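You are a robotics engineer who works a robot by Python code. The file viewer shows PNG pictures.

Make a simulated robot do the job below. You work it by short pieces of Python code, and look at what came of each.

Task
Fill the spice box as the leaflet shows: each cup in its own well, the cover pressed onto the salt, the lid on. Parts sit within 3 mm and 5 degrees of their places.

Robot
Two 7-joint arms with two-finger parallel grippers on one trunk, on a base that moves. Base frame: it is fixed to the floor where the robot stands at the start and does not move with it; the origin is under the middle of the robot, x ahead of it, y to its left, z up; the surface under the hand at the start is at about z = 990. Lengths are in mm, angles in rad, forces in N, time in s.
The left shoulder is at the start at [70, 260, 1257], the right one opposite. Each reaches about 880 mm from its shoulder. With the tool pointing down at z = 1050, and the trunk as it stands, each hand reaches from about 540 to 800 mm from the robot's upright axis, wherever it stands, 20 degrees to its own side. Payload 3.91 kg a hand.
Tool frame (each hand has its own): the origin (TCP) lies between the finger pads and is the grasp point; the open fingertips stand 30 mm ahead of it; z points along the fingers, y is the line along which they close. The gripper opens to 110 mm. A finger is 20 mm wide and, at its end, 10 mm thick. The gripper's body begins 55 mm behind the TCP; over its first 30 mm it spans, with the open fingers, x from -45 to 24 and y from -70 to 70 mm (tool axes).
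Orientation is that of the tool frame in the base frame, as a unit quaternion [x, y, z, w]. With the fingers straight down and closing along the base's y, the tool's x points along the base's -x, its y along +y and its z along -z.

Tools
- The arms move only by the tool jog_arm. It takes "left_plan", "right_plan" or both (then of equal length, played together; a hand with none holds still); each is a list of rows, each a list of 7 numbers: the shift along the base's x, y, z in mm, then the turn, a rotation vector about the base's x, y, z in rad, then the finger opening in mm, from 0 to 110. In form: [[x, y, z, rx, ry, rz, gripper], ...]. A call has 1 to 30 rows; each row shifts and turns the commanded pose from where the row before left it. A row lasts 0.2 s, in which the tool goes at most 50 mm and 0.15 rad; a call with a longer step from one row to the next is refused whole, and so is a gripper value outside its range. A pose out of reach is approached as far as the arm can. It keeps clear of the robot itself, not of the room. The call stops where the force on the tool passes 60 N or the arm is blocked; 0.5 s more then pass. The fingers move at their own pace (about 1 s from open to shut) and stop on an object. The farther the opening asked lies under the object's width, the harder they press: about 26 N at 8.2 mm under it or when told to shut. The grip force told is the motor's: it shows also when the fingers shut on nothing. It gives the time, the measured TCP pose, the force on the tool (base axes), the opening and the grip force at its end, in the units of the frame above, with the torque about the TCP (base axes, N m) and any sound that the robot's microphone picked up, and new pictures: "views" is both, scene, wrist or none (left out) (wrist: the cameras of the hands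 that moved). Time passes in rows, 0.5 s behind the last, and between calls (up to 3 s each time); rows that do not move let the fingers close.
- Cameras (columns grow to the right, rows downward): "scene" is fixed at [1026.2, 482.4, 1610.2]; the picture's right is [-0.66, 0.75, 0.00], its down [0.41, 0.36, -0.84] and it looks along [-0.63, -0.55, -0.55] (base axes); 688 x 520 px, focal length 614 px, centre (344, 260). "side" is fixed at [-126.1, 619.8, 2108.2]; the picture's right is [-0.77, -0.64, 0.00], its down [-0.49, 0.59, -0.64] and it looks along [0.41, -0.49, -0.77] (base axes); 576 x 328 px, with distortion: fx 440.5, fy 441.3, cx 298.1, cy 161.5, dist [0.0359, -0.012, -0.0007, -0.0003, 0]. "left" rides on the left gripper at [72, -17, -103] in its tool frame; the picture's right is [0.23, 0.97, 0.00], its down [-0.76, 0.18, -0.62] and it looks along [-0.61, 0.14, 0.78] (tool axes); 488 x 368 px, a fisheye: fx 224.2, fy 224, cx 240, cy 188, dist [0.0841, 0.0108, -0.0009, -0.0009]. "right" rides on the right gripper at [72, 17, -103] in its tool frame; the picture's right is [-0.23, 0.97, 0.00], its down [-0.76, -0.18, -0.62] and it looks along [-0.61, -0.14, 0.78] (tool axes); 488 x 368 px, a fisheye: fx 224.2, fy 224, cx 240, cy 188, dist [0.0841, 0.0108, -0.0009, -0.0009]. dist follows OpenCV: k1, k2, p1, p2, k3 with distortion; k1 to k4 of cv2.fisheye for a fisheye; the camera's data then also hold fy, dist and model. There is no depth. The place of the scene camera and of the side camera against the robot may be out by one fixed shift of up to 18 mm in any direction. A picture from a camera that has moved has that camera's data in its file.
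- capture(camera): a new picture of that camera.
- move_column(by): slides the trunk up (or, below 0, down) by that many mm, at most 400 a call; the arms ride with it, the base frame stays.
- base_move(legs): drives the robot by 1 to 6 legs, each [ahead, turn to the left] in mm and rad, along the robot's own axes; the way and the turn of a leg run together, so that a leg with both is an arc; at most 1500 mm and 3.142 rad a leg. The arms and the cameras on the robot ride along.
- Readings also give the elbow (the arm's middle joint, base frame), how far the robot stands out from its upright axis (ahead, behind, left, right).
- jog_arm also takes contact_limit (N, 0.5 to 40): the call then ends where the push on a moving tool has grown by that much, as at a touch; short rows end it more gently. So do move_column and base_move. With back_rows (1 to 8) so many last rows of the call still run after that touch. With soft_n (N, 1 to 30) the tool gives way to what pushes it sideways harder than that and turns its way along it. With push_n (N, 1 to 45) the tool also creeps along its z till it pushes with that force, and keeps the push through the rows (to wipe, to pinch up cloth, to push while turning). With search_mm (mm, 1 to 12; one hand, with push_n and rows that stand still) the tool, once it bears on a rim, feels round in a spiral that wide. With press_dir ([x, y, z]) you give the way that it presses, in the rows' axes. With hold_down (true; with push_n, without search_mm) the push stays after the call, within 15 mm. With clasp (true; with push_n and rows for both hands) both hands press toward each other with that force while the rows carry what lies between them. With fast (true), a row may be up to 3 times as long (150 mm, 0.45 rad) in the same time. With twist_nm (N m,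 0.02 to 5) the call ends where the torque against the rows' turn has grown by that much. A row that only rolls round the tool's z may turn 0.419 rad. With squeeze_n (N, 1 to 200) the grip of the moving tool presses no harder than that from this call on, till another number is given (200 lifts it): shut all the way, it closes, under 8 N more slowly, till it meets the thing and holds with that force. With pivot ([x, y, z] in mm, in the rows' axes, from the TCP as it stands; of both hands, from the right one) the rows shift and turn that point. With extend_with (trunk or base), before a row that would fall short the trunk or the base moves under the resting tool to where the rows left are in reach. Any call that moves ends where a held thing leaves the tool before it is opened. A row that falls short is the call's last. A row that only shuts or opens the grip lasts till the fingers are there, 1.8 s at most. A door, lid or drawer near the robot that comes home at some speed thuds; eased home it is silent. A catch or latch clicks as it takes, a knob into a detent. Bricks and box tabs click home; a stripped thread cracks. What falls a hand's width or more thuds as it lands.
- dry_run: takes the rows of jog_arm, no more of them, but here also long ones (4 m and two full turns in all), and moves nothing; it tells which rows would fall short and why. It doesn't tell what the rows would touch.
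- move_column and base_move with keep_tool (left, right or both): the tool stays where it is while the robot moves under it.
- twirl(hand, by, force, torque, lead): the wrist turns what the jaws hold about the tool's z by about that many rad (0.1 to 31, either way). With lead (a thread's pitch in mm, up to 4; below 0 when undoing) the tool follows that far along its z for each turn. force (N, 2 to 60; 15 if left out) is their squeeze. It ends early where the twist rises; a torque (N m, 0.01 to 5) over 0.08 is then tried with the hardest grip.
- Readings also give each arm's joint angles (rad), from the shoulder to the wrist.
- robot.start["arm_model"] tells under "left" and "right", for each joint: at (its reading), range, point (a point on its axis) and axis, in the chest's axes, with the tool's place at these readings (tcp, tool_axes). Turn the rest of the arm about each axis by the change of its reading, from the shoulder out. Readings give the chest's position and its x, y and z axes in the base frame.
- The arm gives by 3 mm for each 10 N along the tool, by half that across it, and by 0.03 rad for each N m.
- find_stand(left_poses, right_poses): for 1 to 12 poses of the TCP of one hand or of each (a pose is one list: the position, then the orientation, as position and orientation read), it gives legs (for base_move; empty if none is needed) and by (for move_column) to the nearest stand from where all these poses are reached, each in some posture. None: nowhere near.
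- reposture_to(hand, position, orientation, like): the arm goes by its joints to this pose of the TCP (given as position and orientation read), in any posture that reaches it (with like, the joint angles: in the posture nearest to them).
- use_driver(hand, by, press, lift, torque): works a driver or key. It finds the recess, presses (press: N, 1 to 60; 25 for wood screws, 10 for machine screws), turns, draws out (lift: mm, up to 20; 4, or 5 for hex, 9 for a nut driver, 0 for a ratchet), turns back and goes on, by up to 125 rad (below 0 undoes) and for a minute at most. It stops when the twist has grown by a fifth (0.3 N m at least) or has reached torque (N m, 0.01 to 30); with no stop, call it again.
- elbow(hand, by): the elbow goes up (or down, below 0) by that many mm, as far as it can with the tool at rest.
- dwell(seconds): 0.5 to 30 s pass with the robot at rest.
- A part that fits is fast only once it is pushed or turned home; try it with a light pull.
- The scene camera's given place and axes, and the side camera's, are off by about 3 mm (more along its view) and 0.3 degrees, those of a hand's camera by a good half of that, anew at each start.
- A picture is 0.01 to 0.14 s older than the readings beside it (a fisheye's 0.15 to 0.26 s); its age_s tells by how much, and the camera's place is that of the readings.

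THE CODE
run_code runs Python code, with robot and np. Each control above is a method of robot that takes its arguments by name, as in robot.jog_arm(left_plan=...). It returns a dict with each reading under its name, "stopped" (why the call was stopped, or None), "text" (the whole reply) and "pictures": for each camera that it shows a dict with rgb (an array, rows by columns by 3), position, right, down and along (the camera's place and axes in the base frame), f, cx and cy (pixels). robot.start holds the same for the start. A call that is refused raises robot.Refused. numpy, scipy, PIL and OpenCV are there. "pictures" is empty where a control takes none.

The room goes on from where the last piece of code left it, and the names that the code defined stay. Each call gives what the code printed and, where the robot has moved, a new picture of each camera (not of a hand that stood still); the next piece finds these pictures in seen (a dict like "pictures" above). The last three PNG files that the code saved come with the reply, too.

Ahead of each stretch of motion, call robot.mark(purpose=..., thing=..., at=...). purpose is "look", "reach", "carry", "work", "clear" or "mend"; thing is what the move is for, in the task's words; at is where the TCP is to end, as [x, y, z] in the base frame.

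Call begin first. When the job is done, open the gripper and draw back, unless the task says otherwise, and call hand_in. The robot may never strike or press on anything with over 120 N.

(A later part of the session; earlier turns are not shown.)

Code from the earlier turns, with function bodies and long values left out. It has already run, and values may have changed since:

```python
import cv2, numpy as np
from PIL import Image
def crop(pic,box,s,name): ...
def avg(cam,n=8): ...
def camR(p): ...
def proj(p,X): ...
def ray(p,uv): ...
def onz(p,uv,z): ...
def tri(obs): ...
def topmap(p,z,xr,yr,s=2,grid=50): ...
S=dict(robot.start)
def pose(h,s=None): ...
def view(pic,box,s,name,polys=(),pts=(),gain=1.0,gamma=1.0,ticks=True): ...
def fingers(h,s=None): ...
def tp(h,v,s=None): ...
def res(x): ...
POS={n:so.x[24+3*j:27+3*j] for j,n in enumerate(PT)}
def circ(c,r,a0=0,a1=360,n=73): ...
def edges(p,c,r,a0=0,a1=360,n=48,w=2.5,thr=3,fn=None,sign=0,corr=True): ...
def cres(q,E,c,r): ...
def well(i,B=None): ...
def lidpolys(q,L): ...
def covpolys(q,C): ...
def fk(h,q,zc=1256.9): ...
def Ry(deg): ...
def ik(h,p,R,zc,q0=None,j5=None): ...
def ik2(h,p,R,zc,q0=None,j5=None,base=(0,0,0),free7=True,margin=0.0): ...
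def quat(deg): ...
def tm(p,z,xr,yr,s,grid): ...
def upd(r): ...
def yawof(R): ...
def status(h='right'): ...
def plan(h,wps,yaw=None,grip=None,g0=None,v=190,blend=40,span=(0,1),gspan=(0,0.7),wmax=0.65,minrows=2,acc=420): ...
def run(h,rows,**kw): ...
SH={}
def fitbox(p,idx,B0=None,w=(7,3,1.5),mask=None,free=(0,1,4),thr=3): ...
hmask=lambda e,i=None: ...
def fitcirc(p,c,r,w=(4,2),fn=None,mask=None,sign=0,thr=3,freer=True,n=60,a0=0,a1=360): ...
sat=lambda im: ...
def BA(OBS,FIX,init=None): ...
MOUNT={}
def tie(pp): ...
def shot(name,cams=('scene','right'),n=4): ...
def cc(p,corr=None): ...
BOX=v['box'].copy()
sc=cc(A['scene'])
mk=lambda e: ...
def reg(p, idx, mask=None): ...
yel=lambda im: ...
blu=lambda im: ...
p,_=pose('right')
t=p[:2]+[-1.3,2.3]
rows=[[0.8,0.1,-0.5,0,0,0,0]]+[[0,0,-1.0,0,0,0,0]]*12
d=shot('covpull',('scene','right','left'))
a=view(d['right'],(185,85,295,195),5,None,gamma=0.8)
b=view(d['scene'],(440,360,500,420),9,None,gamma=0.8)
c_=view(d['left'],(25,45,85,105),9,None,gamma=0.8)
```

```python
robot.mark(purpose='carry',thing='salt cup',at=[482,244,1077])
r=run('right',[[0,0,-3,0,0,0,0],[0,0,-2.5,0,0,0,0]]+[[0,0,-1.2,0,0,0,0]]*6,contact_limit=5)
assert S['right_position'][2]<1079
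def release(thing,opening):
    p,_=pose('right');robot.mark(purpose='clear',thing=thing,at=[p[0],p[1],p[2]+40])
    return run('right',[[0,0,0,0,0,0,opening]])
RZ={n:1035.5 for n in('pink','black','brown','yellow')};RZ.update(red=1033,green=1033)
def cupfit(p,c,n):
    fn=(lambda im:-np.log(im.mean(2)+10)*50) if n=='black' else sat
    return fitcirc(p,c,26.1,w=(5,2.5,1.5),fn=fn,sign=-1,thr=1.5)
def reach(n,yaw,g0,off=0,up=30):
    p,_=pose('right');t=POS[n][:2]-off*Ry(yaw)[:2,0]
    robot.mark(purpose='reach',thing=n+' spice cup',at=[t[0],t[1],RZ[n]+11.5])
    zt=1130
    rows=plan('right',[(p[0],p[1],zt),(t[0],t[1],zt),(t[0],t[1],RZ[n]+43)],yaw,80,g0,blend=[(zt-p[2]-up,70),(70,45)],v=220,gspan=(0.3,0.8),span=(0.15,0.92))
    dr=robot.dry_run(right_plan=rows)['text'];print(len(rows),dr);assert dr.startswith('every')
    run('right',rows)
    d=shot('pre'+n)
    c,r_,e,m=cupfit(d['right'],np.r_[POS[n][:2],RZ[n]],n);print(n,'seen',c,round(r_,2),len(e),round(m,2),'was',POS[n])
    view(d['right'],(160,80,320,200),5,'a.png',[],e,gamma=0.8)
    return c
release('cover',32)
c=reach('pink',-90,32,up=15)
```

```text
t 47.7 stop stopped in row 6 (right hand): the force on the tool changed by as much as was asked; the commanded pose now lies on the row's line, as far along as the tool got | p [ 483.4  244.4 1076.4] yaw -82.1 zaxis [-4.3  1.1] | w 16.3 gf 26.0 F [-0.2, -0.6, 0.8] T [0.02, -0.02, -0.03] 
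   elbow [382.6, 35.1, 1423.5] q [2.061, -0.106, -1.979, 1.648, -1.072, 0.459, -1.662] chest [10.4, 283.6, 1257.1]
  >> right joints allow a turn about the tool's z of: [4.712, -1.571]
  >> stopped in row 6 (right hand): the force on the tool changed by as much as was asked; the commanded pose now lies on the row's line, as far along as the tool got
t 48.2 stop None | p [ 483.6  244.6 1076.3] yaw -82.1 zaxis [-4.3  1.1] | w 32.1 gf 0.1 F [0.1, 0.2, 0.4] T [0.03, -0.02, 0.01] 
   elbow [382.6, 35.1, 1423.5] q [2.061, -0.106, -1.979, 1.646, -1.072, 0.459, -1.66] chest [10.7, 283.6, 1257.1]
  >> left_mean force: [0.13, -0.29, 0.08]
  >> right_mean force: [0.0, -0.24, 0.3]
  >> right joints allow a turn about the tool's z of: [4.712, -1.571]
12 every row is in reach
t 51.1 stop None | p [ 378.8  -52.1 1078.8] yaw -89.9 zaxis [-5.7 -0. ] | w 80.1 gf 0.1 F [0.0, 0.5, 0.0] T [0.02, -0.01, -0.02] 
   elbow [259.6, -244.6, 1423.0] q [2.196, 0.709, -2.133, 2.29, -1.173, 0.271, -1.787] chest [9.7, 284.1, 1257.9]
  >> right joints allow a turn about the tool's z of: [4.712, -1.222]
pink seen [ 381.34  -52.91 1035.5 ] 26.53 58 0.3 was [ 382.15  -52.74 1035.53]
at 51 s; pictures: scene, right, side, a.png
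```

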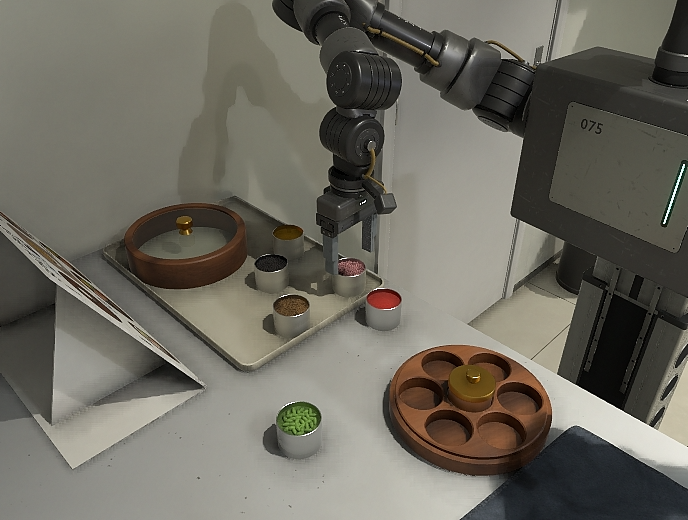

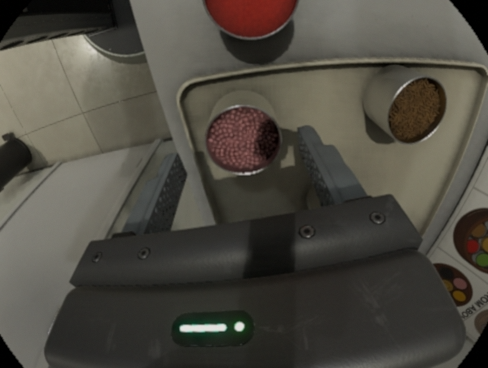

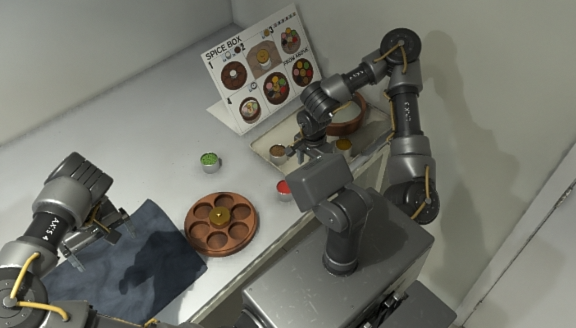

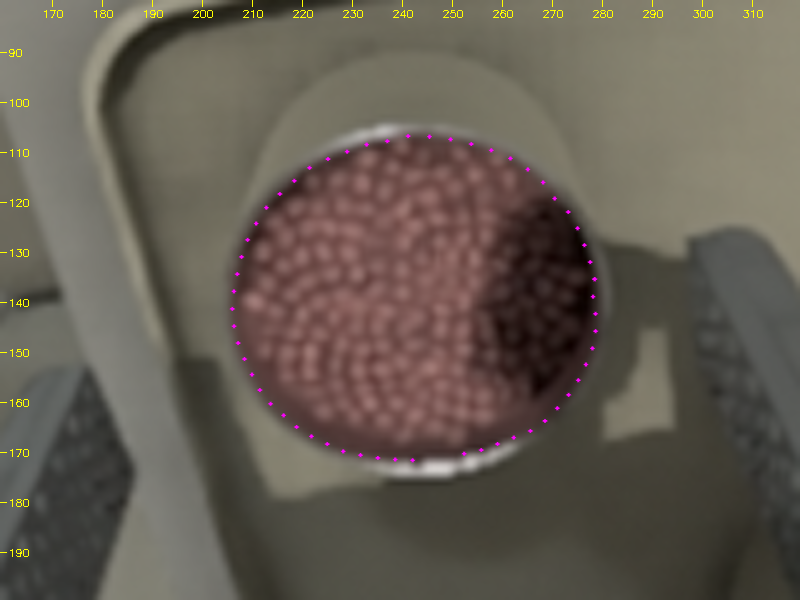

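```python
FILLED={6:'salt'}
G={}
def occl(p,extra=()):
    q=cc(p);m=np.zeros(p['rgb'].shape[:2],np.uint8)
    def hull(X):
        uv=proj(q,X);cv2.fillConvexPoly(m,cv2.convexHull(np.round(np.clip(uv,-2000,2000)).astype(np.int32)),1)
    for i in FILLED:
        w=well(i);hull(np.vstack([circ(w,29),circ(np.r_[w[:2],1047 if i==6 else 1043],31 if i==6 else 29.5)]))
    for X in extra: hull(X)
    pt,R=pose('right',p['S']);w=p['S']['right_gripper_width']/2
    for g in(1,-1): hull(np.array([[x,g*y,z] for x in(-11,11) for y in(w,w+16) for z in(31,0,-25,-50)])@R.T+pt)
    if p['cam']=='right': cv2.fillPoly(m,[np.array([(0,245),(85,236),(392,190),(488,250),(488,368),(0,368)])],1)
    else:
        hull(np.array([[x,y,z] for x in(-45,26) for y in(-62,62) for z in(-53,-130)])@R.T+pt)
        hull(np.array([[x,y,z] for x in(50,105) for y in(-8,42) for z in(-85,-140)])@R.T+pt)
    m=cv2.dilate(m,np.ones((5,5),np.uint8))
    return lambda e,i=None: m[np.clip(e[:,1].round().astype(int),0,m.shape[0]-1),np.clip(e[:,0].round().astype(int),0,m.shape[1]-1)]==0
def grab(n,c,off=0):
    p,R=pose('right');yaw=yawof(R);t=c[:2]-off*Ry(yaw)[:2,0]
    robot.mark(purpose='reach',thing=n+' spice cup',at=[t[0],t[1],RZ[n]+11.5])
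    r=run('right',plan('right',[(t[0],t[1],RZ[n]+28),(t[0],t[1],RZ[n]+11.5)],yaw,70,80,blend=12)+[[0,0,0,0,0,0,0]],squeeze_n=20)
    assert not r['stopped'] and 52<S['right_gripper_width']<58
    p,R=pose('right');G[n]=dict(dz=p[2]-RZ[n],zp=p[2])
    d=shot('grip'+n,('right',))
    c,r_,e,m=cupfit(d['right'],c,n);G[n]['off']=R.T@(c-p);print('in hand',G[n]['off'],round(r_,2),round(m,2))
def carry(n,i,yaw,via=()):
    p,_=pose('right');w=well(i);t=w[:2]-(Ry(yaw)@(G[n]['off']*[1,0,0]))[:2];zt=1138
    ze=1042.7+G[n]['dz']
    robot.mark(purpose='carry',thing=n+' spice cup',at=[t[0],t[1],ze])
    rows=plan('right',[(p[0],p[1],zt)]+[(a,b,zt) for a,b in via]+[(t[0],t[1],zt),(t[0],t[1],ze+28)],yaw,0,blend=[(55,55)]+[60]*len(via)+[(50,42)],v=190,span=(0.1,0.85),acc=380)
    dr=robot.dry_run(right_plan=rows)['text'];print(len(rows),dr);assert dr.startswith('every')
    run('right',rows)
def measure(n,i):
    d=shot('over'+n,('scene','right'));p,R=pose('right');c0=p+R@G[n]['off'];c0[2]=p[2]-G[n]['dz']
    body=[np.vstack([circ(c0,30),circ(c0-[0,0,43],30)])];out=[];ims=[]
    free=[k for k in range(6) if k not in FILLED]
    for cam in('right','scene'):
        pp=d[cam];E={}
        try:
            B,E,m=fitbox(pp,free,BOX,w=(2.5,1.5),mask=occl(pp,body),free=(0,1));ne=sum(len(e) for e in E.values())
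        except Exception as ex: B,m,ne=BOX,-1,0
        fn=(lambda im:-np.log(im.mean(2)+10)*50) if n=='black' else sat
        try:
            c,r_,e,m2=fitcirc(pp,c0,26.2,w=(2.5,1.5),fn=fn,sign=-1,thr=1.5,mask=occl2(pp) if cam=='scene' else None,freer=(cam=='right'))
        except Exception as ex: c,r_,e,m2=c0,0,np.zeros((0,2)),-1
        sh=well(i,B)[:2]-c[:2];out.append(sh)
        print(cam,'box d',B[:2]-BOX[:2],ne,round(m,2),'| cup d',c[:2]-c0[:2],round(r_,2),len(e),round(m2,2),'| shift',sh)
        u=proj(cc(pp),c0-[0,0,25]);pts=np.vstack([e]+list(E.values()))
        ims.append(view(pp,(120,20,360,220),3,None,[],pts,gamma=0.7) if cam=='right' else view(pp,(int(u[0])-50,int(u[1])-50,int(u[0])+50,int(u[1])+50),6,None,[],pts,gamma=0.7))
    print('by readings',well(i)[:2]-c0[:2])
    Image.fromarray(np.hstack(ims)).save('a.png')
    return out
def occl2(p):
    global FILLED
    F=FILLED;FILLED={}
    try: return occl(p)
    finally: FILLED=F
grab('pink',c,off=0)
carry('pink',1,-100)
sh=measure('pink',1)
```

```text
t 53.0 stop None | p [ 382.5  -53.7 1047. ] yaw -89.9 zaxis [ 7.1 -1.4] | w 55.2 gf 17.5 F [-1.1, 0.0, -0.1] T [0.04, -0.01, 0.0] 
   elbow [271.2, -249.1, 1399.8] q [2.114, 0.707, -2.149, 2.283, -1.155, 0.171, -1.794] chest [9.7, 284.0, 1257.9]
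  >> right joints allow a turn about the tool's z of: [4.712, -1.222]
in hand [ 0.35 -0.76 11.49] 26.84 0.2
16 every row is in reach
t 56.7 stop None | p [ 507.   302.5 1081.6] yaw -100.1 zaxis [-3.1 -2.6] | w 55.5 gf 17.5 F [0.0, 0.3, -0.9] T [-0.01, 0.04, -0.01] 
   elbow [377.4, 98.5, 1411.5] q [2.049, -0.276, -1.99, 1.384, -1.103, 0.555, -1.419] chest [10.5, 284.1, 1257.2]
  >> right joints allow a turn about the tool's z of: [4.538, -1.396]
right box d [0.09 1.77] 58 0.28 | cup d [0.63 0.3 ] 26.85 44 0.29 | shift [-0.03  1.15]
scene box d [-1.06 -0.51] 177 0.22 | cup d [-1.21 -0.02] 26.2 14 0.14 | shift [ 0.67 -0.81]
by readings [ 0.52 -0.32]
at 57 s; pictures: scene, right, side, a.png
```

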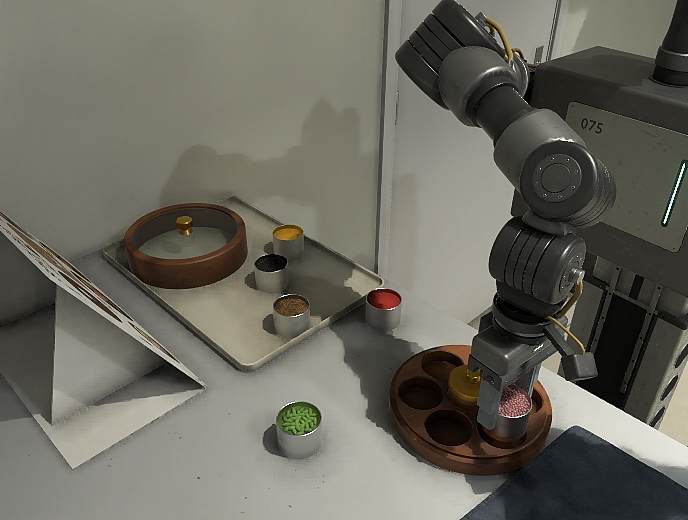

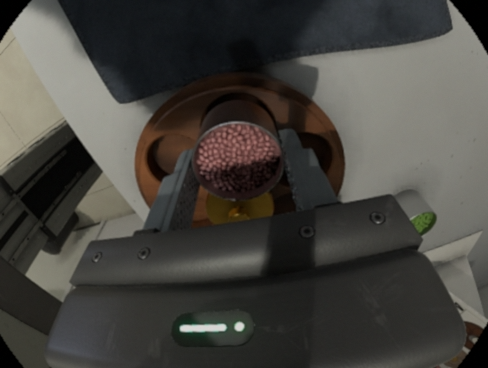

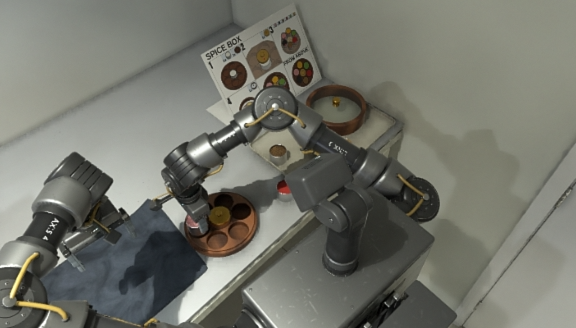

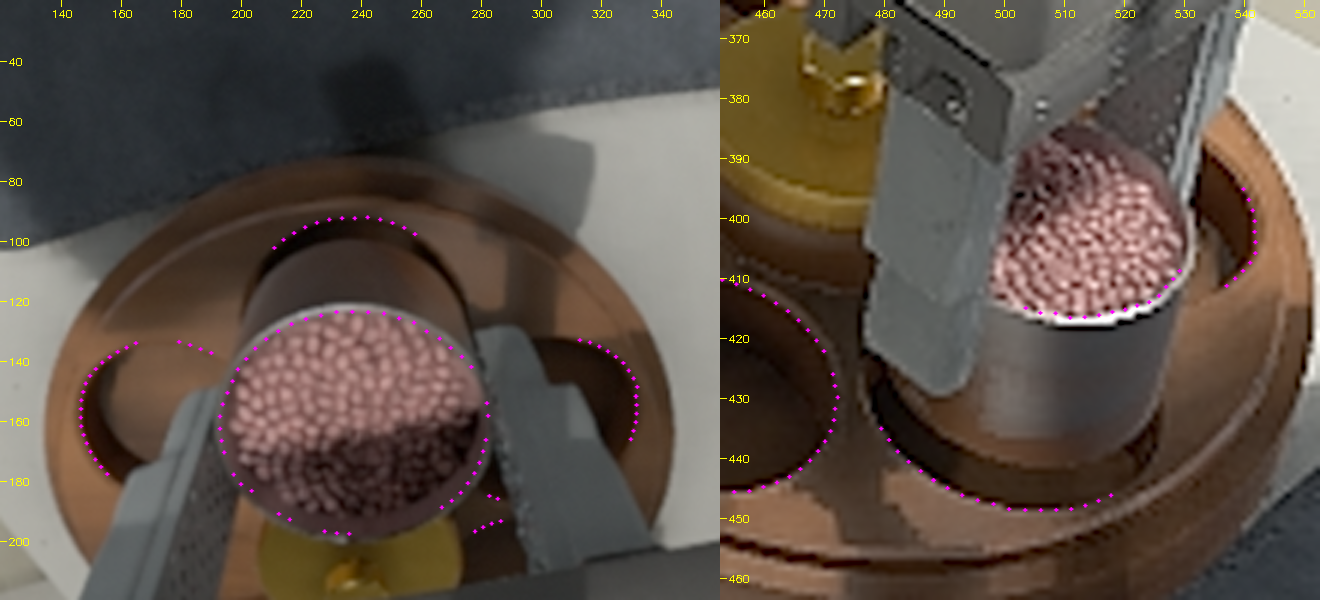

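```python
BOX[:2]+=[-0.9,-0.3]
def lower(n,i,s):
    p,_=pose('right');ze=1042.7+G[n]['dz']
    robot.mark(purpose='carry',thing=n+' spice cup',at=[p[0]+s[0],p[1]+s[1],ze])
    h=p[2]-ze-6-3.5
    rows=[[0.65*s[0],0.65*s[1],-2.5,0,0,0,0],[0.35*s[0],0.35*s[1],-3.5,0,0,0,0]]+[[0,0,-h/4,0,0,0,0]]*4+[[0,0,-2.5,0,0,0,0]]+[[0,0,-1.5,0,0,0,0]]*6
    r=run('right',[[float(a) for a in x] for x in rows],contact_limit=4)
    z=S['right_position'][2];print('seat: expected',round(ze,1),'got',z,'rise from pick',round(z-G[n]['zp'],1))
    ok=bool(r['stopped']) and abs(z-ze)<3.2
    if ok: FILLED[i]=n
    return ok
if lower('pink',1,(0.1,0)):
    release('pink spice cup',64)
    c=reach('black',-75,64)
```

```text
t 59.2 stop stopped in row 10 (right hand): the force on the tool changed by as much as was asked; the commanded pose now lies on the row's line, as far along as the tool got | p [ 507.9  302.9 1052. ] yaw -100.1 zaxis [-3.1 -2.6] | w 55.5 gf 17.1 F [-0.9, 0.8, 0.1] T [-0.02, -0.04, 0.01] 
   elbow [388.8, 99.6, 1392.8] q [1.995, -0.286, -2.016, 1.381, -1.08, 0.506, -1.412] chest [10.4, 283.6, 1257.2]
  >> right joints allow a turn about the tool's z of: [4.538, -1.571]
  >> stopped in row 10 (right hand): the force on the tool changed by as much as was asked; the commanded pose now lies on the row's line, as far along as the tool got
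seat: expected 1054.2 got 1052.0 rise from pick 5.0
t 60.0 stop None | p [ 507.7  303.4 1052. ] yaw -100.1 zaxis [-3.1 -2.6] | w 64.4 gf 0.1 F [-0.4, 0.5, 0.2] T [0.0, 0.0, 0.04] 
   elbow [388.8, 99.6, 1392.8] q [1.995, -0.284, -2.018, 1.379, -1.08, 0.506, -1.415] chest [10.4, 283.7, 1257.2]
  >> left_mean force: [0.47, 0.13, 0.09]
  >> right_mean force: [-0.18, 0.01, 0.06]
  >> right joints allow a turn about the tool's z of: [4.538, -1.571]
16 every row is in reach
t 63.7 stop None | p [ 458.8 -159.3 1078.4] yaw -75.0 zaxis [-2.3  6.8] | w 80.4 gf 0.0 F [-0.3, 0.4, 0.3] T [-0.02, -0.03, -0.01] 
   elbow [250.5, -262.2, 1412.0] q [2.203, 0.759, -2.314, 1.838, -1.183, 0.36, -2.571] chest [9.2, 284.0, 1258.8]
  >> right joints allow a turn about the tool's z of: [5.585, -0.349]
black seen [ 459.69 -157.94 1035.5 ] 26.22 60 0.2 was [ 458.64 -158.69 1034.22]
at 64 s; pictures: scene, right, side, a.png
```

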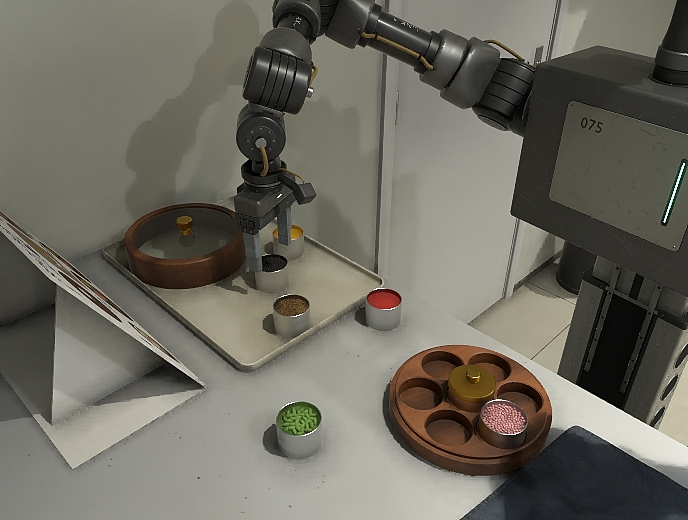

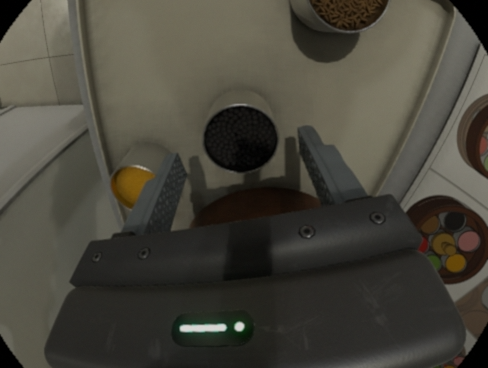

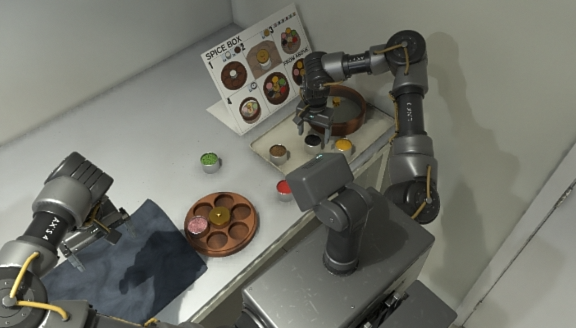

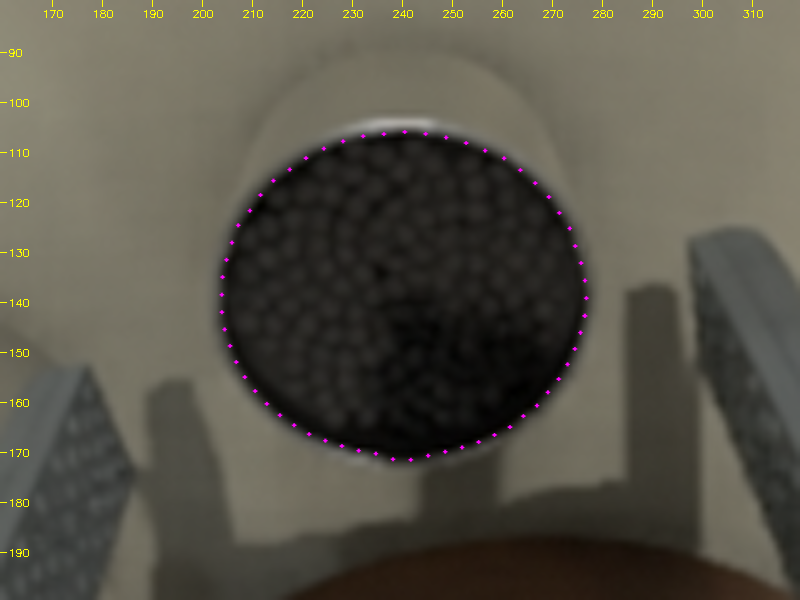

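```python
for n in('pink','black','brown','yellow'): RZ[n]=1037
c,r_,e,m=cupfit(SH['preblack']['right'],np.r_[c[:2],1037],'black');print(c)
c[:2]=(c[:2]*2+POS['black'][:2])/3
grab('black',c,off=-2)
carry('black',2,-42)
sh=measure('black',2)
```

```text
[ 459.67 -157.21 1037.  ]
t 65.2 stop None | p [ 459.7 -156.1 1049.9] yaw -75.0 zaxis [0. 0.] | w 55.2 gf 14.6 F [0.4, 0.7, 0.2] T [-0.01, -0.02, 0.0] 
   elbow [255.8, -263.1, 1397.7] q [2.138, 0.759, -2.314, 1.85, -1.145, 0.295, -2.548] chest [9.6, 284.2, 1258.8]
  >> right joints allow a turn about the tool's z of: [5.585, -0.524]
in hand [-1.93 -0.72 12.9 ] 26.19 0.11
18 every row is in reach
t 69.3 stop None | p [ 440.3  294.1 1083.4] yaw -42.1 zaxis [ 7.5 -2.9] | w 54.5 gf 17.9 F [-0.7, 0.3, -0.3] T [0.01, -0.04, -0.03] 
   elbow [374.3, 74.9, 1433.2] q [2.096, -0.199, -1.901, 1.705, -1.068, 0.445, -2.189] chest [9.8, 284.4, 1256.2]
  >> right joints allow a turn about the tool's z of: [5.236, -0.873]
right box d [-0.24  2.68] 26 0.11 | cup d [0.37 0.41] 26.24 60 0.18 | shift [0.71 3.89]
scene box d [ 0.1  -0.01] 179 0.2 | cup d [-1.14 -1.03] 26.2 16 0.05 | shift [2.55 2.64]
by readings [1.31 1.62]
at 69 s; pictures: scene, right, side, a.png
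```

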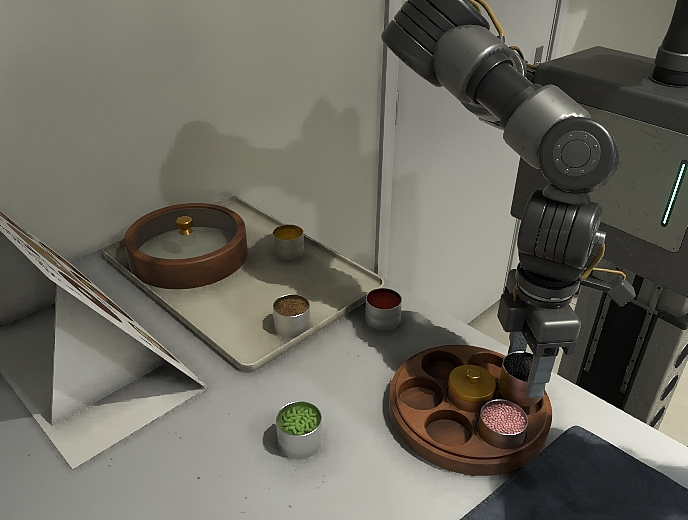

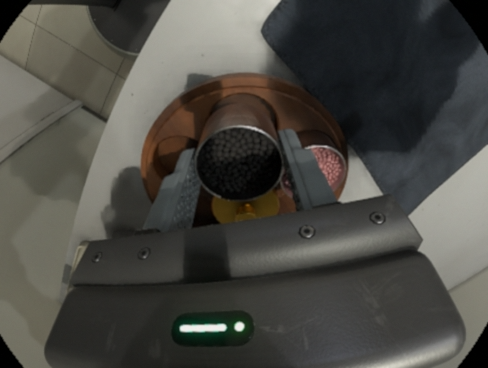

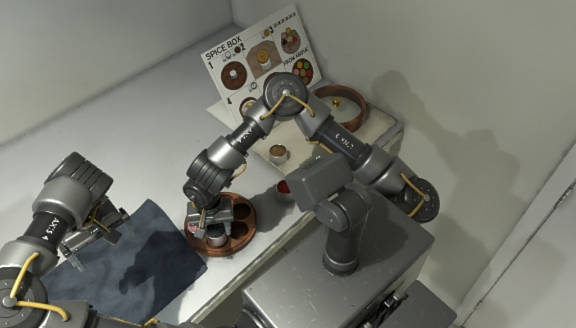

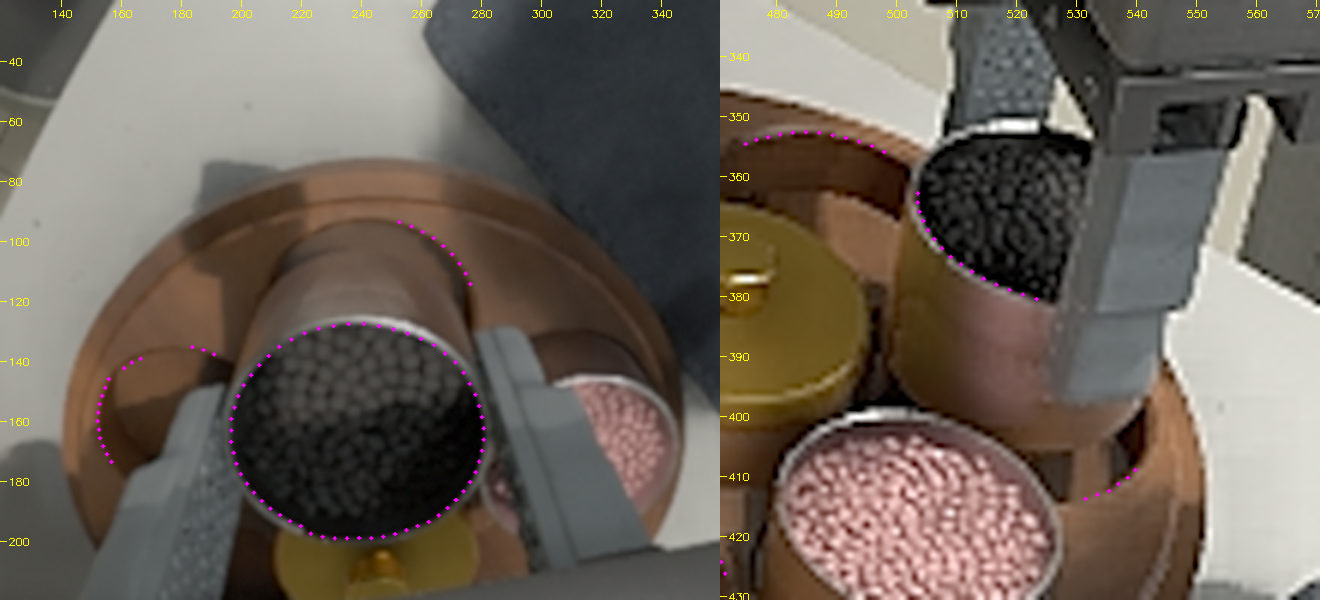

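```python
def comb(sh):
    p,R=pose('right');Wt=np.zeros((2,2));b=np.zeros(2)
    for s,cp in zip(sh,(p+R@MOUNT['right'][0],sc['position'])):
        u=(cp-p)[:2];u/=np.linalg.norm(u);v_=np.array([-u[1],u[0]])
        W_=np.outer(u,u)/1.4**2+np.outer(v_,v_)/0.45**2;Wt+=W_;b+=W_@s
    return np.linalg.solve(Wt,b)
print(comb(sh))
if lower('black',2,(1.8,2.7)):
    release('black spice cup',63)
    c=reach('brown',-95,63)
```

```text
[1.7  2.52]
t 71.7 stop stopped in row 10 (right hand): the force on the tool changed by as much as was asked; the commanded pose now lies on the row's line, as far along as the tool got | p [ 443.5  297.5 1055.6] yaw -42.1 zaxis [ 5.6 -2.2] | w 54.5 gf 18.1 F [-0.7, 0.3, 0.3] T [0.01, 0.05, 0.0] 
   elbow [383.3, 77.8, 1411.1] q [2.042, -0.223, -1.934, 1.689, -1.049, 0.396, -2.189] chest [9.8, 284.1, 1256.2]
  >> right joints allow a turn about the tool's z of: [5.236, -0.873]
  >> stopped in row 10 (right hand): the force on the tool changed by as much as was asked; the commanded pose now lies on the row's line, as far along as the tool got
seat: expected 1055.6 got 1055.6 rise from pick 5.7
t 72.4 stop None | p [ 443.7  297.7 1055.4] yaw -42.1 zaxis [ 5.6 -2.2] | w 62.8 gf 0.0 F [-1.1, 0.0, 0.2] T [0.03, 0.01, 0.03] 
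   elbow [383.3, 77.8, 1411.1] q [2.04, -0.223, -1.936, 1.688, -1.049, 0.396, -2.19] chest [9.8, 284.1, 1256.2]
  >> left_mean force: [0.0, 0.24, -0.25]
  >> right_mean force: [-0.21, -0.32, 0.1]
  >> right joints allow a turn about the tool's z of: [5.236, -0.873]
14 every row is in reach
t 75.7 stop None | p [ 516.3  -51.9 1082.3] yaw -94.9 zaxis [2.9 2.7] | w 79.0 gf 0.1 F [-0.7, -0.3, -0.2] T [0.01, 0.0, -0.02] 
   elbow [321.9, -186.1, 1407.3] q [2.077, 0.508, -2.14, 1.714, -1.201, 0.389, -2.047] chest [10.0, 284.0, 1255.6]
  >> right joints allow a turn about the tool's z of: [5.061, -1.047]
brown seen [ 519.43  -49.29 1037.  ] 26.07 57 0.23 was [ 517.86  -51.76 1036.52]
at 76 s; pictures: scene, right, side, a.png
```

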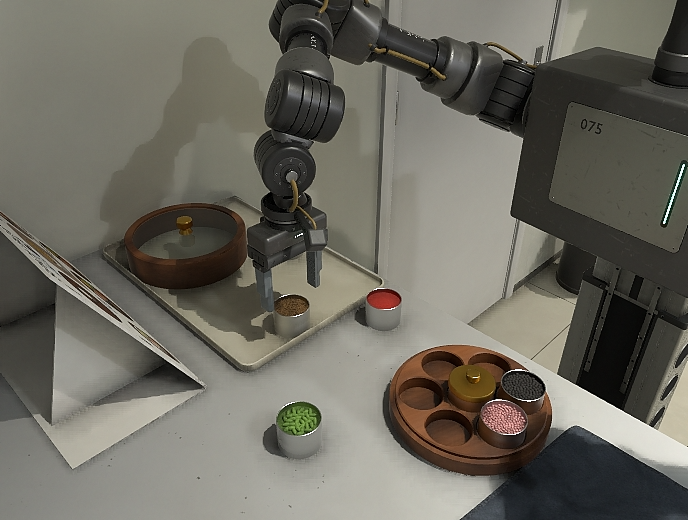

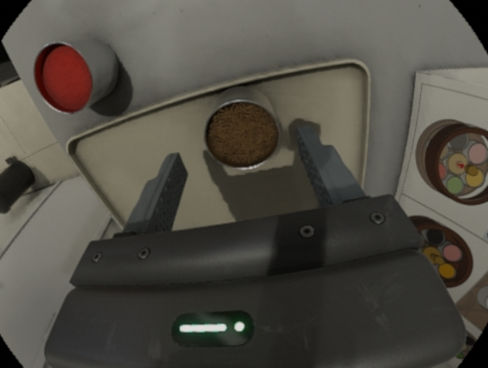

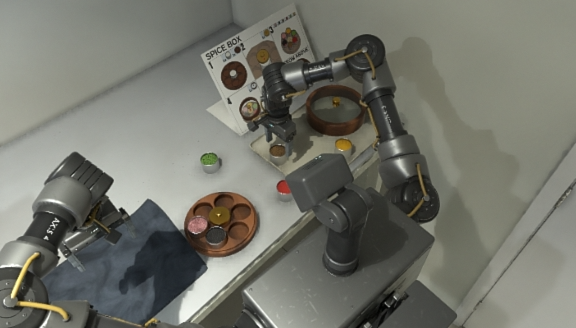

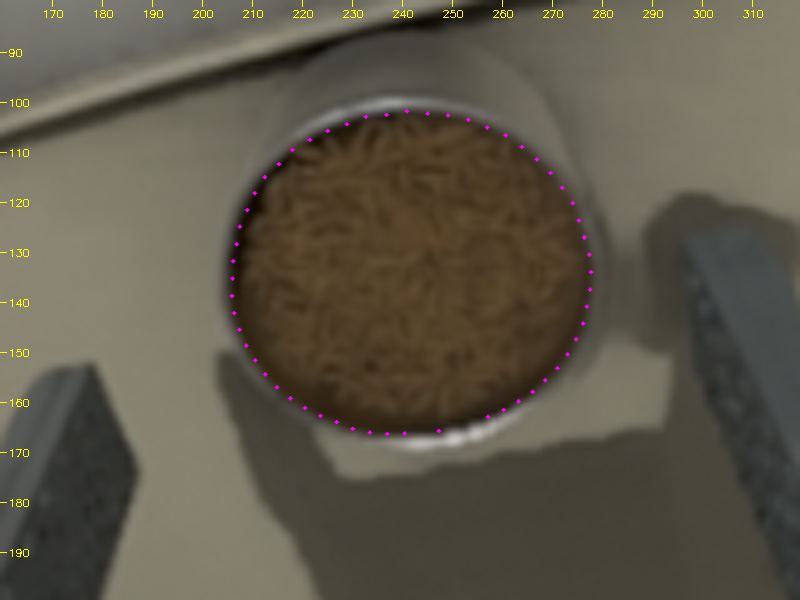

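```python
BIAS=np.array([0.3,1.3])
def carry(n,i,yaw,via=()):
    p,_=pose('right');w=well(i);t=w[:2]+BIAS-(Ry(yaw)@(G[n]['off']*[1,0,0]))[:2];zt=1138
    ze=1042.7+G[n]['dz']
    robot.mark(purpose='carry',thing=n+' spice cup',at=[t[0],t[1],ze])
    rows=plan('right',[(p[0],p[1],zt)]+[(a,b,zt) for a,b in via]+[(t[0],t[1],zt),(t[0],t[1],ze+28)],yaw,0,blend=[(55,55)]+[60]*len(via)+[(50,42)],v=190,span=(0.1,0.85),acc=380)
    dr=robot.dry_run(right_plan=rows)['text'];print(len(rows),dr);assert dr.startswith('every')
    run('right',rows)
c[:2]=(c[:2]*2+POS['brown'][:2])/3
grab('brown',c,off=0)
carry('brown',3,-138)
sh=measure('brown',3);print(comb(sh))
```

```text
t 77.6 stop None | p [ 519.4  -49.3 1046.6] yaw -94.9 zaxis [-5.8 -2.6] | w 55.0 gf 17.5 F [-0.5, -0.3, 0.7] T [0.01, 0.01, -0.01] 
   elbow [333.9, -185.2, 1387.4] q [2.007, 0.496, -2.15, 1.702, -1.169, 0.335, -2.039] chest [10.2, 284.0, 1255.6]
  >> right joints allow a turn about the tool's z of: [5.061, -1.047]
in hand [ 0.46 -0.19  9.6 ] 26.16 0.2
14 every row is in reach
t 80.9 stop None | p [ 416.8  234.4 1080.8] yaw -137.9 zaxis [ 5.2 -2.3] | w 54.9 gf 17.3 F [0.0, 0.1, 0.2] T [0.01, 0.01, 0.02] 
   elbow [384.8, 10.0, 1419.2] q [2.035, -0.031, -1.822, 1.925, -1.164, 0.342, -0.485] chest [10.3, 284.6, 1259.5]
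  >> right joints allow a turn about the tool's z of: [3.491, -2.618]
right box d [-0.18  1.5 ] 76 0.22 | cup d [ 0.16 -0.04] 26.13 58 0.16 | shift [0.96 1.56]
scene box d [0.13 0.04] 160 0.2 | cup d [-0.3   0.88] 26.2 17 0.15 | shift [ 1.73 -0.83]
by readings [1.3  0.01]
[0.89 0.14]
at 81 s; pictures: scene, right, side, a.png
```

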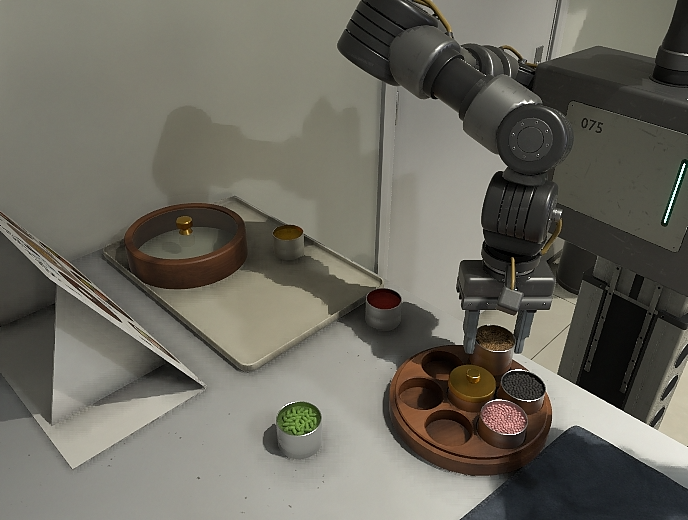

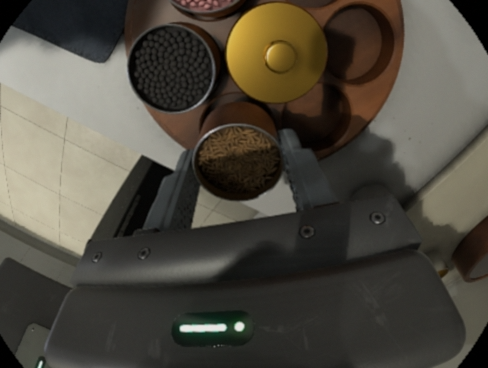

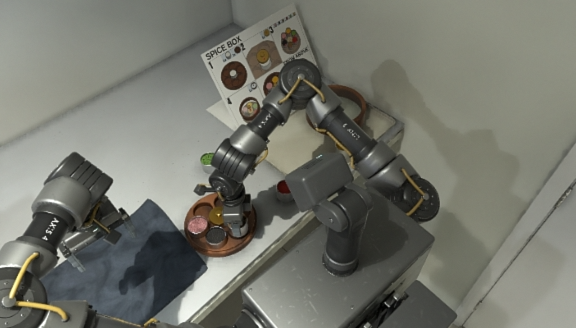

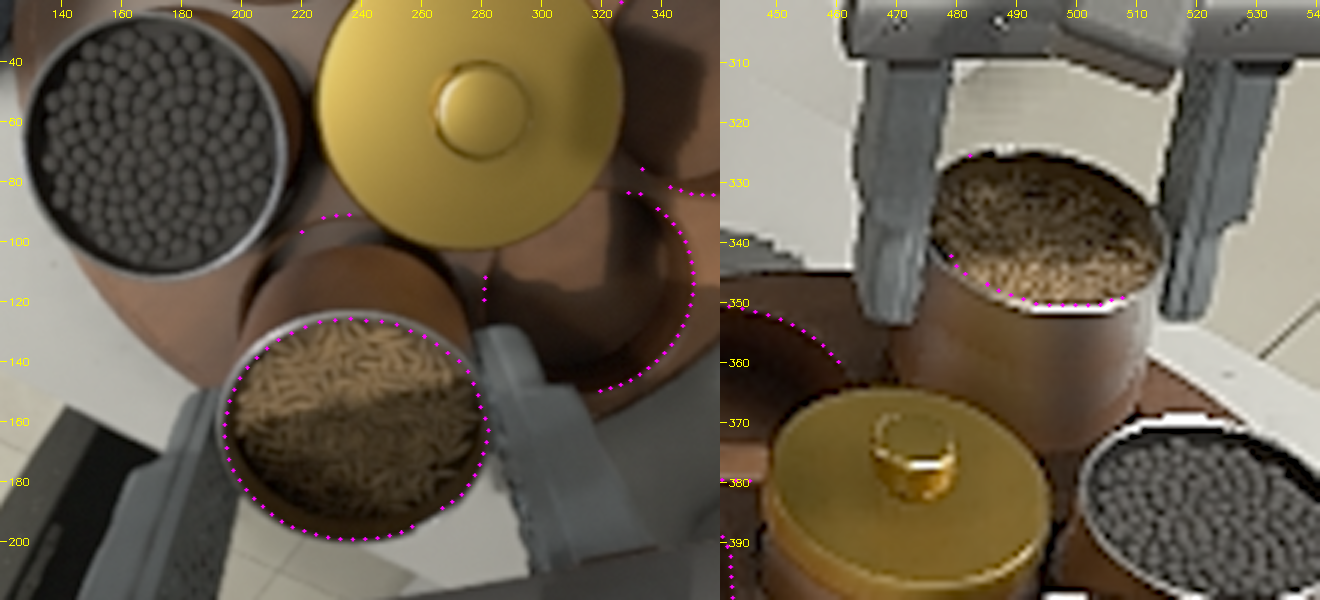

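```python
if lower('brown',3,(0.7,0.5)):
    release('brown spice cup',63)
    c=reach('red',-110,63)
```

```text
t 83.1 stop stopped in row 9 (right hand): the force on the tool changed by as much as was asked; the commanded pose now lies on the row's line, as far along as the tool got | p [ 418.1  235.6 1051.7] yaw -137.8 zaxis [ 2.6 -1.1] | w 54.9 gf 17.3 F [0.3, -1.3, 0.0] T [0.01, 0.02, 0.0] 
   elbow [395.9, 12.0, 1402.0] q [1.981, -0.045, -1.855, 1.916, -1.152, 0.284, -0.49] chest [10.0, 284.9, 1258.4]
  >> right joints allow a turn about the tool's z of: [3.491, -2.618]
  >> stopped in row 9 (right hand): the force on the tool changed by as much as was asked; the commanded pose now lies on the row's line, as far along as the tool got
seat: expected 1052.3 got 1051.7 rise from pick 5.1
t 83.9 stop None | p [ 418.3  235.8 1051.5] yaw -137.8 zaxis [ 2.6 -1.1] | w 63.1 gf 0.1 F [-0.3, -0.2, 0.3] T [-0.02, 0.01, 0.05] 
   elbow [392.9, 15.3, 1400.1] q [1.981, -0.045, -1.855, 1.916, -1.152, 0.284, -0.49] chest [10.0, 285.0, 1258.4]
  >> left_mean force: [0.09, 0.08, -0.4]
  >> right_mean force: [-0.11, 0.08, 0.05]
  >> right joints allow a turn about the tool's z of: [3.491, -2.618]
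10 every row is in reach
t 87.0 stop None | p [ 406.2   40.9 1078.4] yaw -110.2 zaxis [2.6 6.7] | w 78.9 gf 0.1 F [-0.2, 0.0, -0.1] T [0.03, 0.0, -0.01] 
   elbow [330.8, -175.9, 1413.8] q [2.063, 0.48, -1.936, 2.213, -1.203, 0.271, -1.23] chest [10.0, 284.6, 1258.7]
  >> right joints allow a turn about the tool's z of: [4.189, -1.745]
red seen [ 408.1    42.78 1033.  ] 26.24 60 0.19 was [ 407.33   40.76 1032.21]
at 87 s; pictures: scene, right, side, a.png
```

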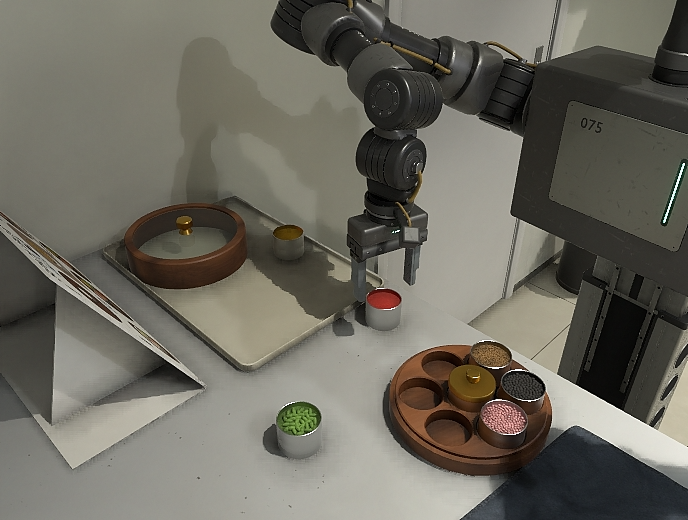

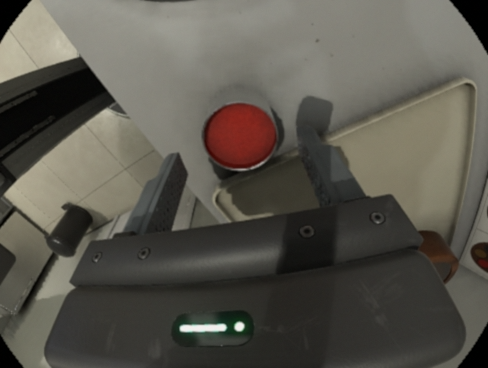

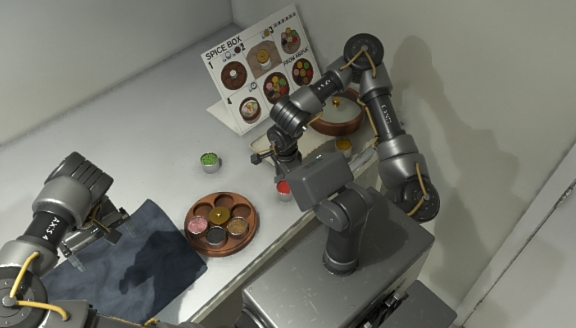

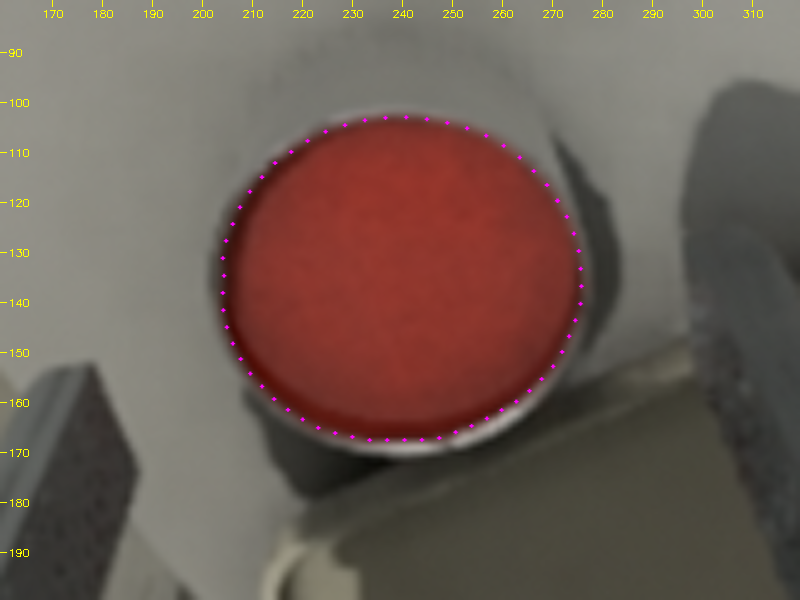

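```python
c[:2]=(c[:2]*2+POS['red'][:2])/3
grab('red',c,off=0)
carry('red',4,-92)
sh=measure('red',4);print(comb(sh))
```

```text
t 88.9 stop None | p [ 408.4   44.1 1045.3] yaw -110.2 zaxis [ 0.2 -7.2] | w 55.6 gf 18.1 F [0.4, 0.0, 0.0] T [0.01, 0.05, -0.02] 
   elbow [346.7, -169.5, 1389.4] q [2.0, 0.447, -1.986, 2.196, -1.176, 0.188, -1.23] chest [10.0, 284.9, 1258.5]
  >> right joints allow a turn about the tool's z of: [4.189, -1.745]
in hand [-1.84 -0.13 12.31] 26.46 0.16
10 every row is in reach
t 91.2 stop None | p [ 458.6  184.1 1081.9] yaw -91.9 zaxis [-5.7  0.1] | w 55.5 gf 17.8 F [-0.1, -0.4, -0.9] T [-0.02, 0.03, -0.03] 
   elbow [382.1, -30.8, 1417.0] q [2.033, 0.072, -1.897, 1.848, -1.168, 0.37, -1.48] chest [10.0, 284.6, 1258.4]
  >> right joints allow a turn about the tool's z of: [4.538, -1.571]
right box d [-1.86  0.74] 31 0.38 | cup d [-0.31 -0.07] 26.49 60 0.21 | shift [-2.56  2.84]
scene box d [ 0.13 -0.01] 126 0.24 | cup d [-0.23  0.59] 26.2 11 0.06 | shift [-0.65  1.44]
by readings [-1.01  2.04]
[-2.62  0.9 ]
at 91 s; pictures: scene, right, side, a.png
```

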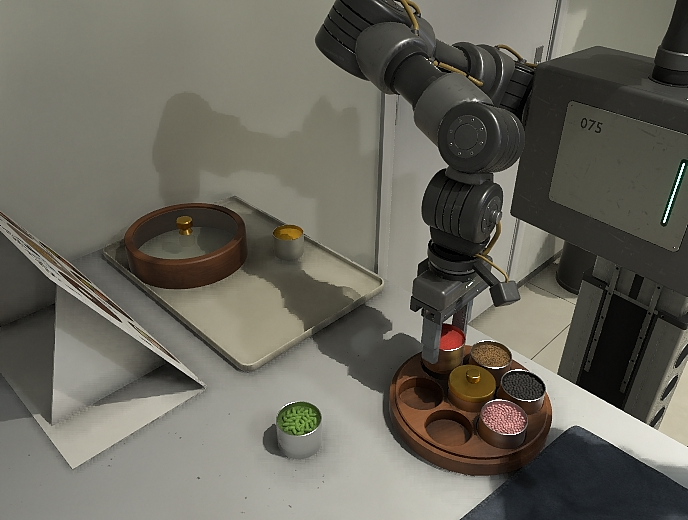

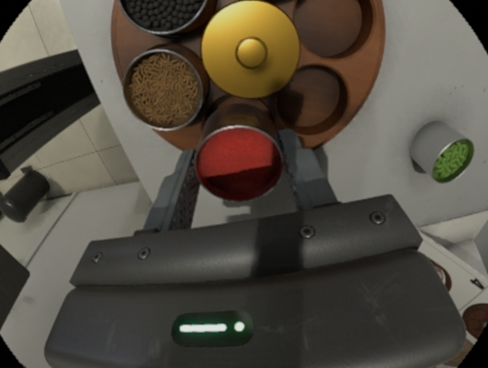

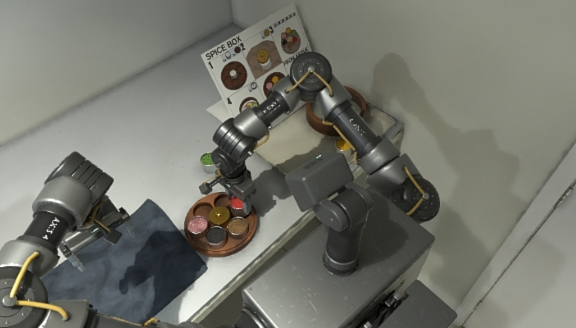

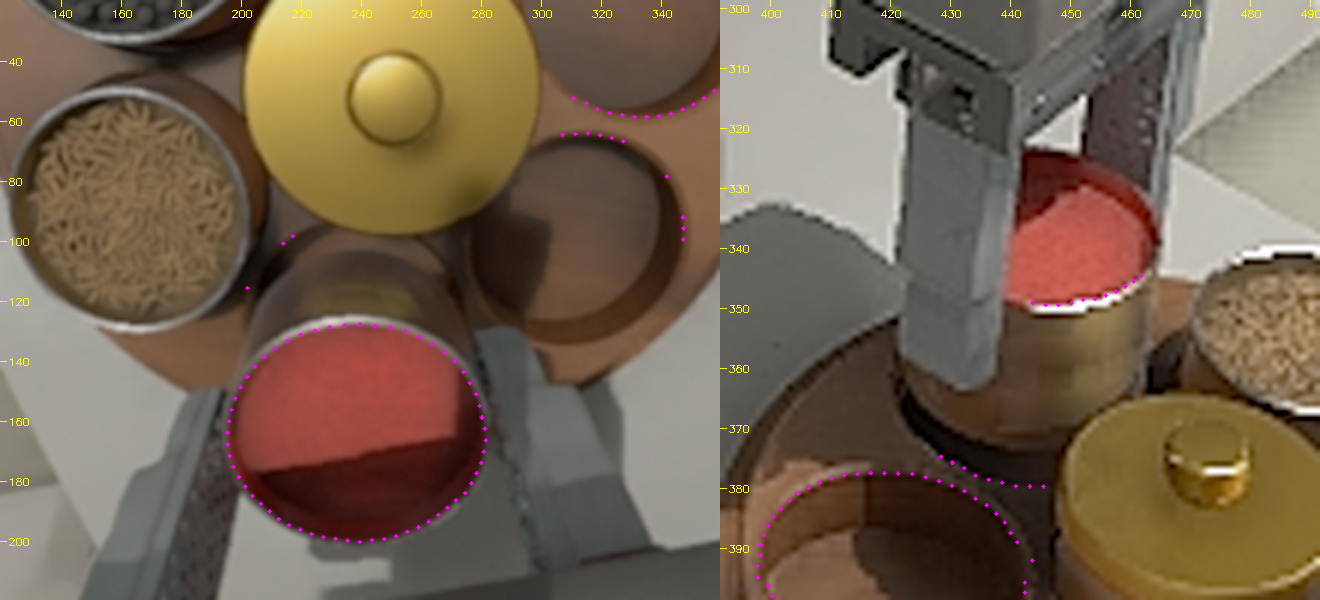

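```python
_fitbox=fitbox
def fitbox(p,idx,B0=None,w=(2.5,1.5),mask=None,free=(0,1),thr=2):
    best=None
    for dx,dy in ([(0,0),(0,2),(0,3.5),(1.5,1.5),(-1.5,1.5),(0,-2)] if p['cam']=='right' else [(0,0)]):
        b=np.array(B0,float);b[:2]+=[dx,dy]
        try: o=_fitbox(p,idx,b,w=(2,1.5,1.2),mask=mask,free=free,thr=thr)
        except Exception: continue
        ne=sum(len(e) for e in o[1].values())
        if best is None or ne>best[0]: best=(ne,o)
    return best[1]
sh=measure('red',4);print(comb(sh))
pp=SH['overred']['right'];q=cc(pp);B=BOX.copy();B[:2]+=[0,1.5]
view(pp,(100,0,400,210),4,'b.png',[proj(q,circ(well(i,B),29.4)) for i in (0,4,5)]+[proj(q,circ(B[:3]-[0,0,6],105))],gamma=0.7)
```

```text
right box d [-2.26  0.78] 59 0.28 | cup d [-0.31 -0.07] 26.49 60 0.19 | shift [-2.96  2.9 ]
scene box d [ 0.15 -0.03] 126 0.23 | cup d [-0.23  0.58] 26.2 11 0.07 | shift [-0.63  1.42]
by readings [-1.01  2.04]
[-2.99  0.75]
at 91 s; pictures: a.png, b.png
```

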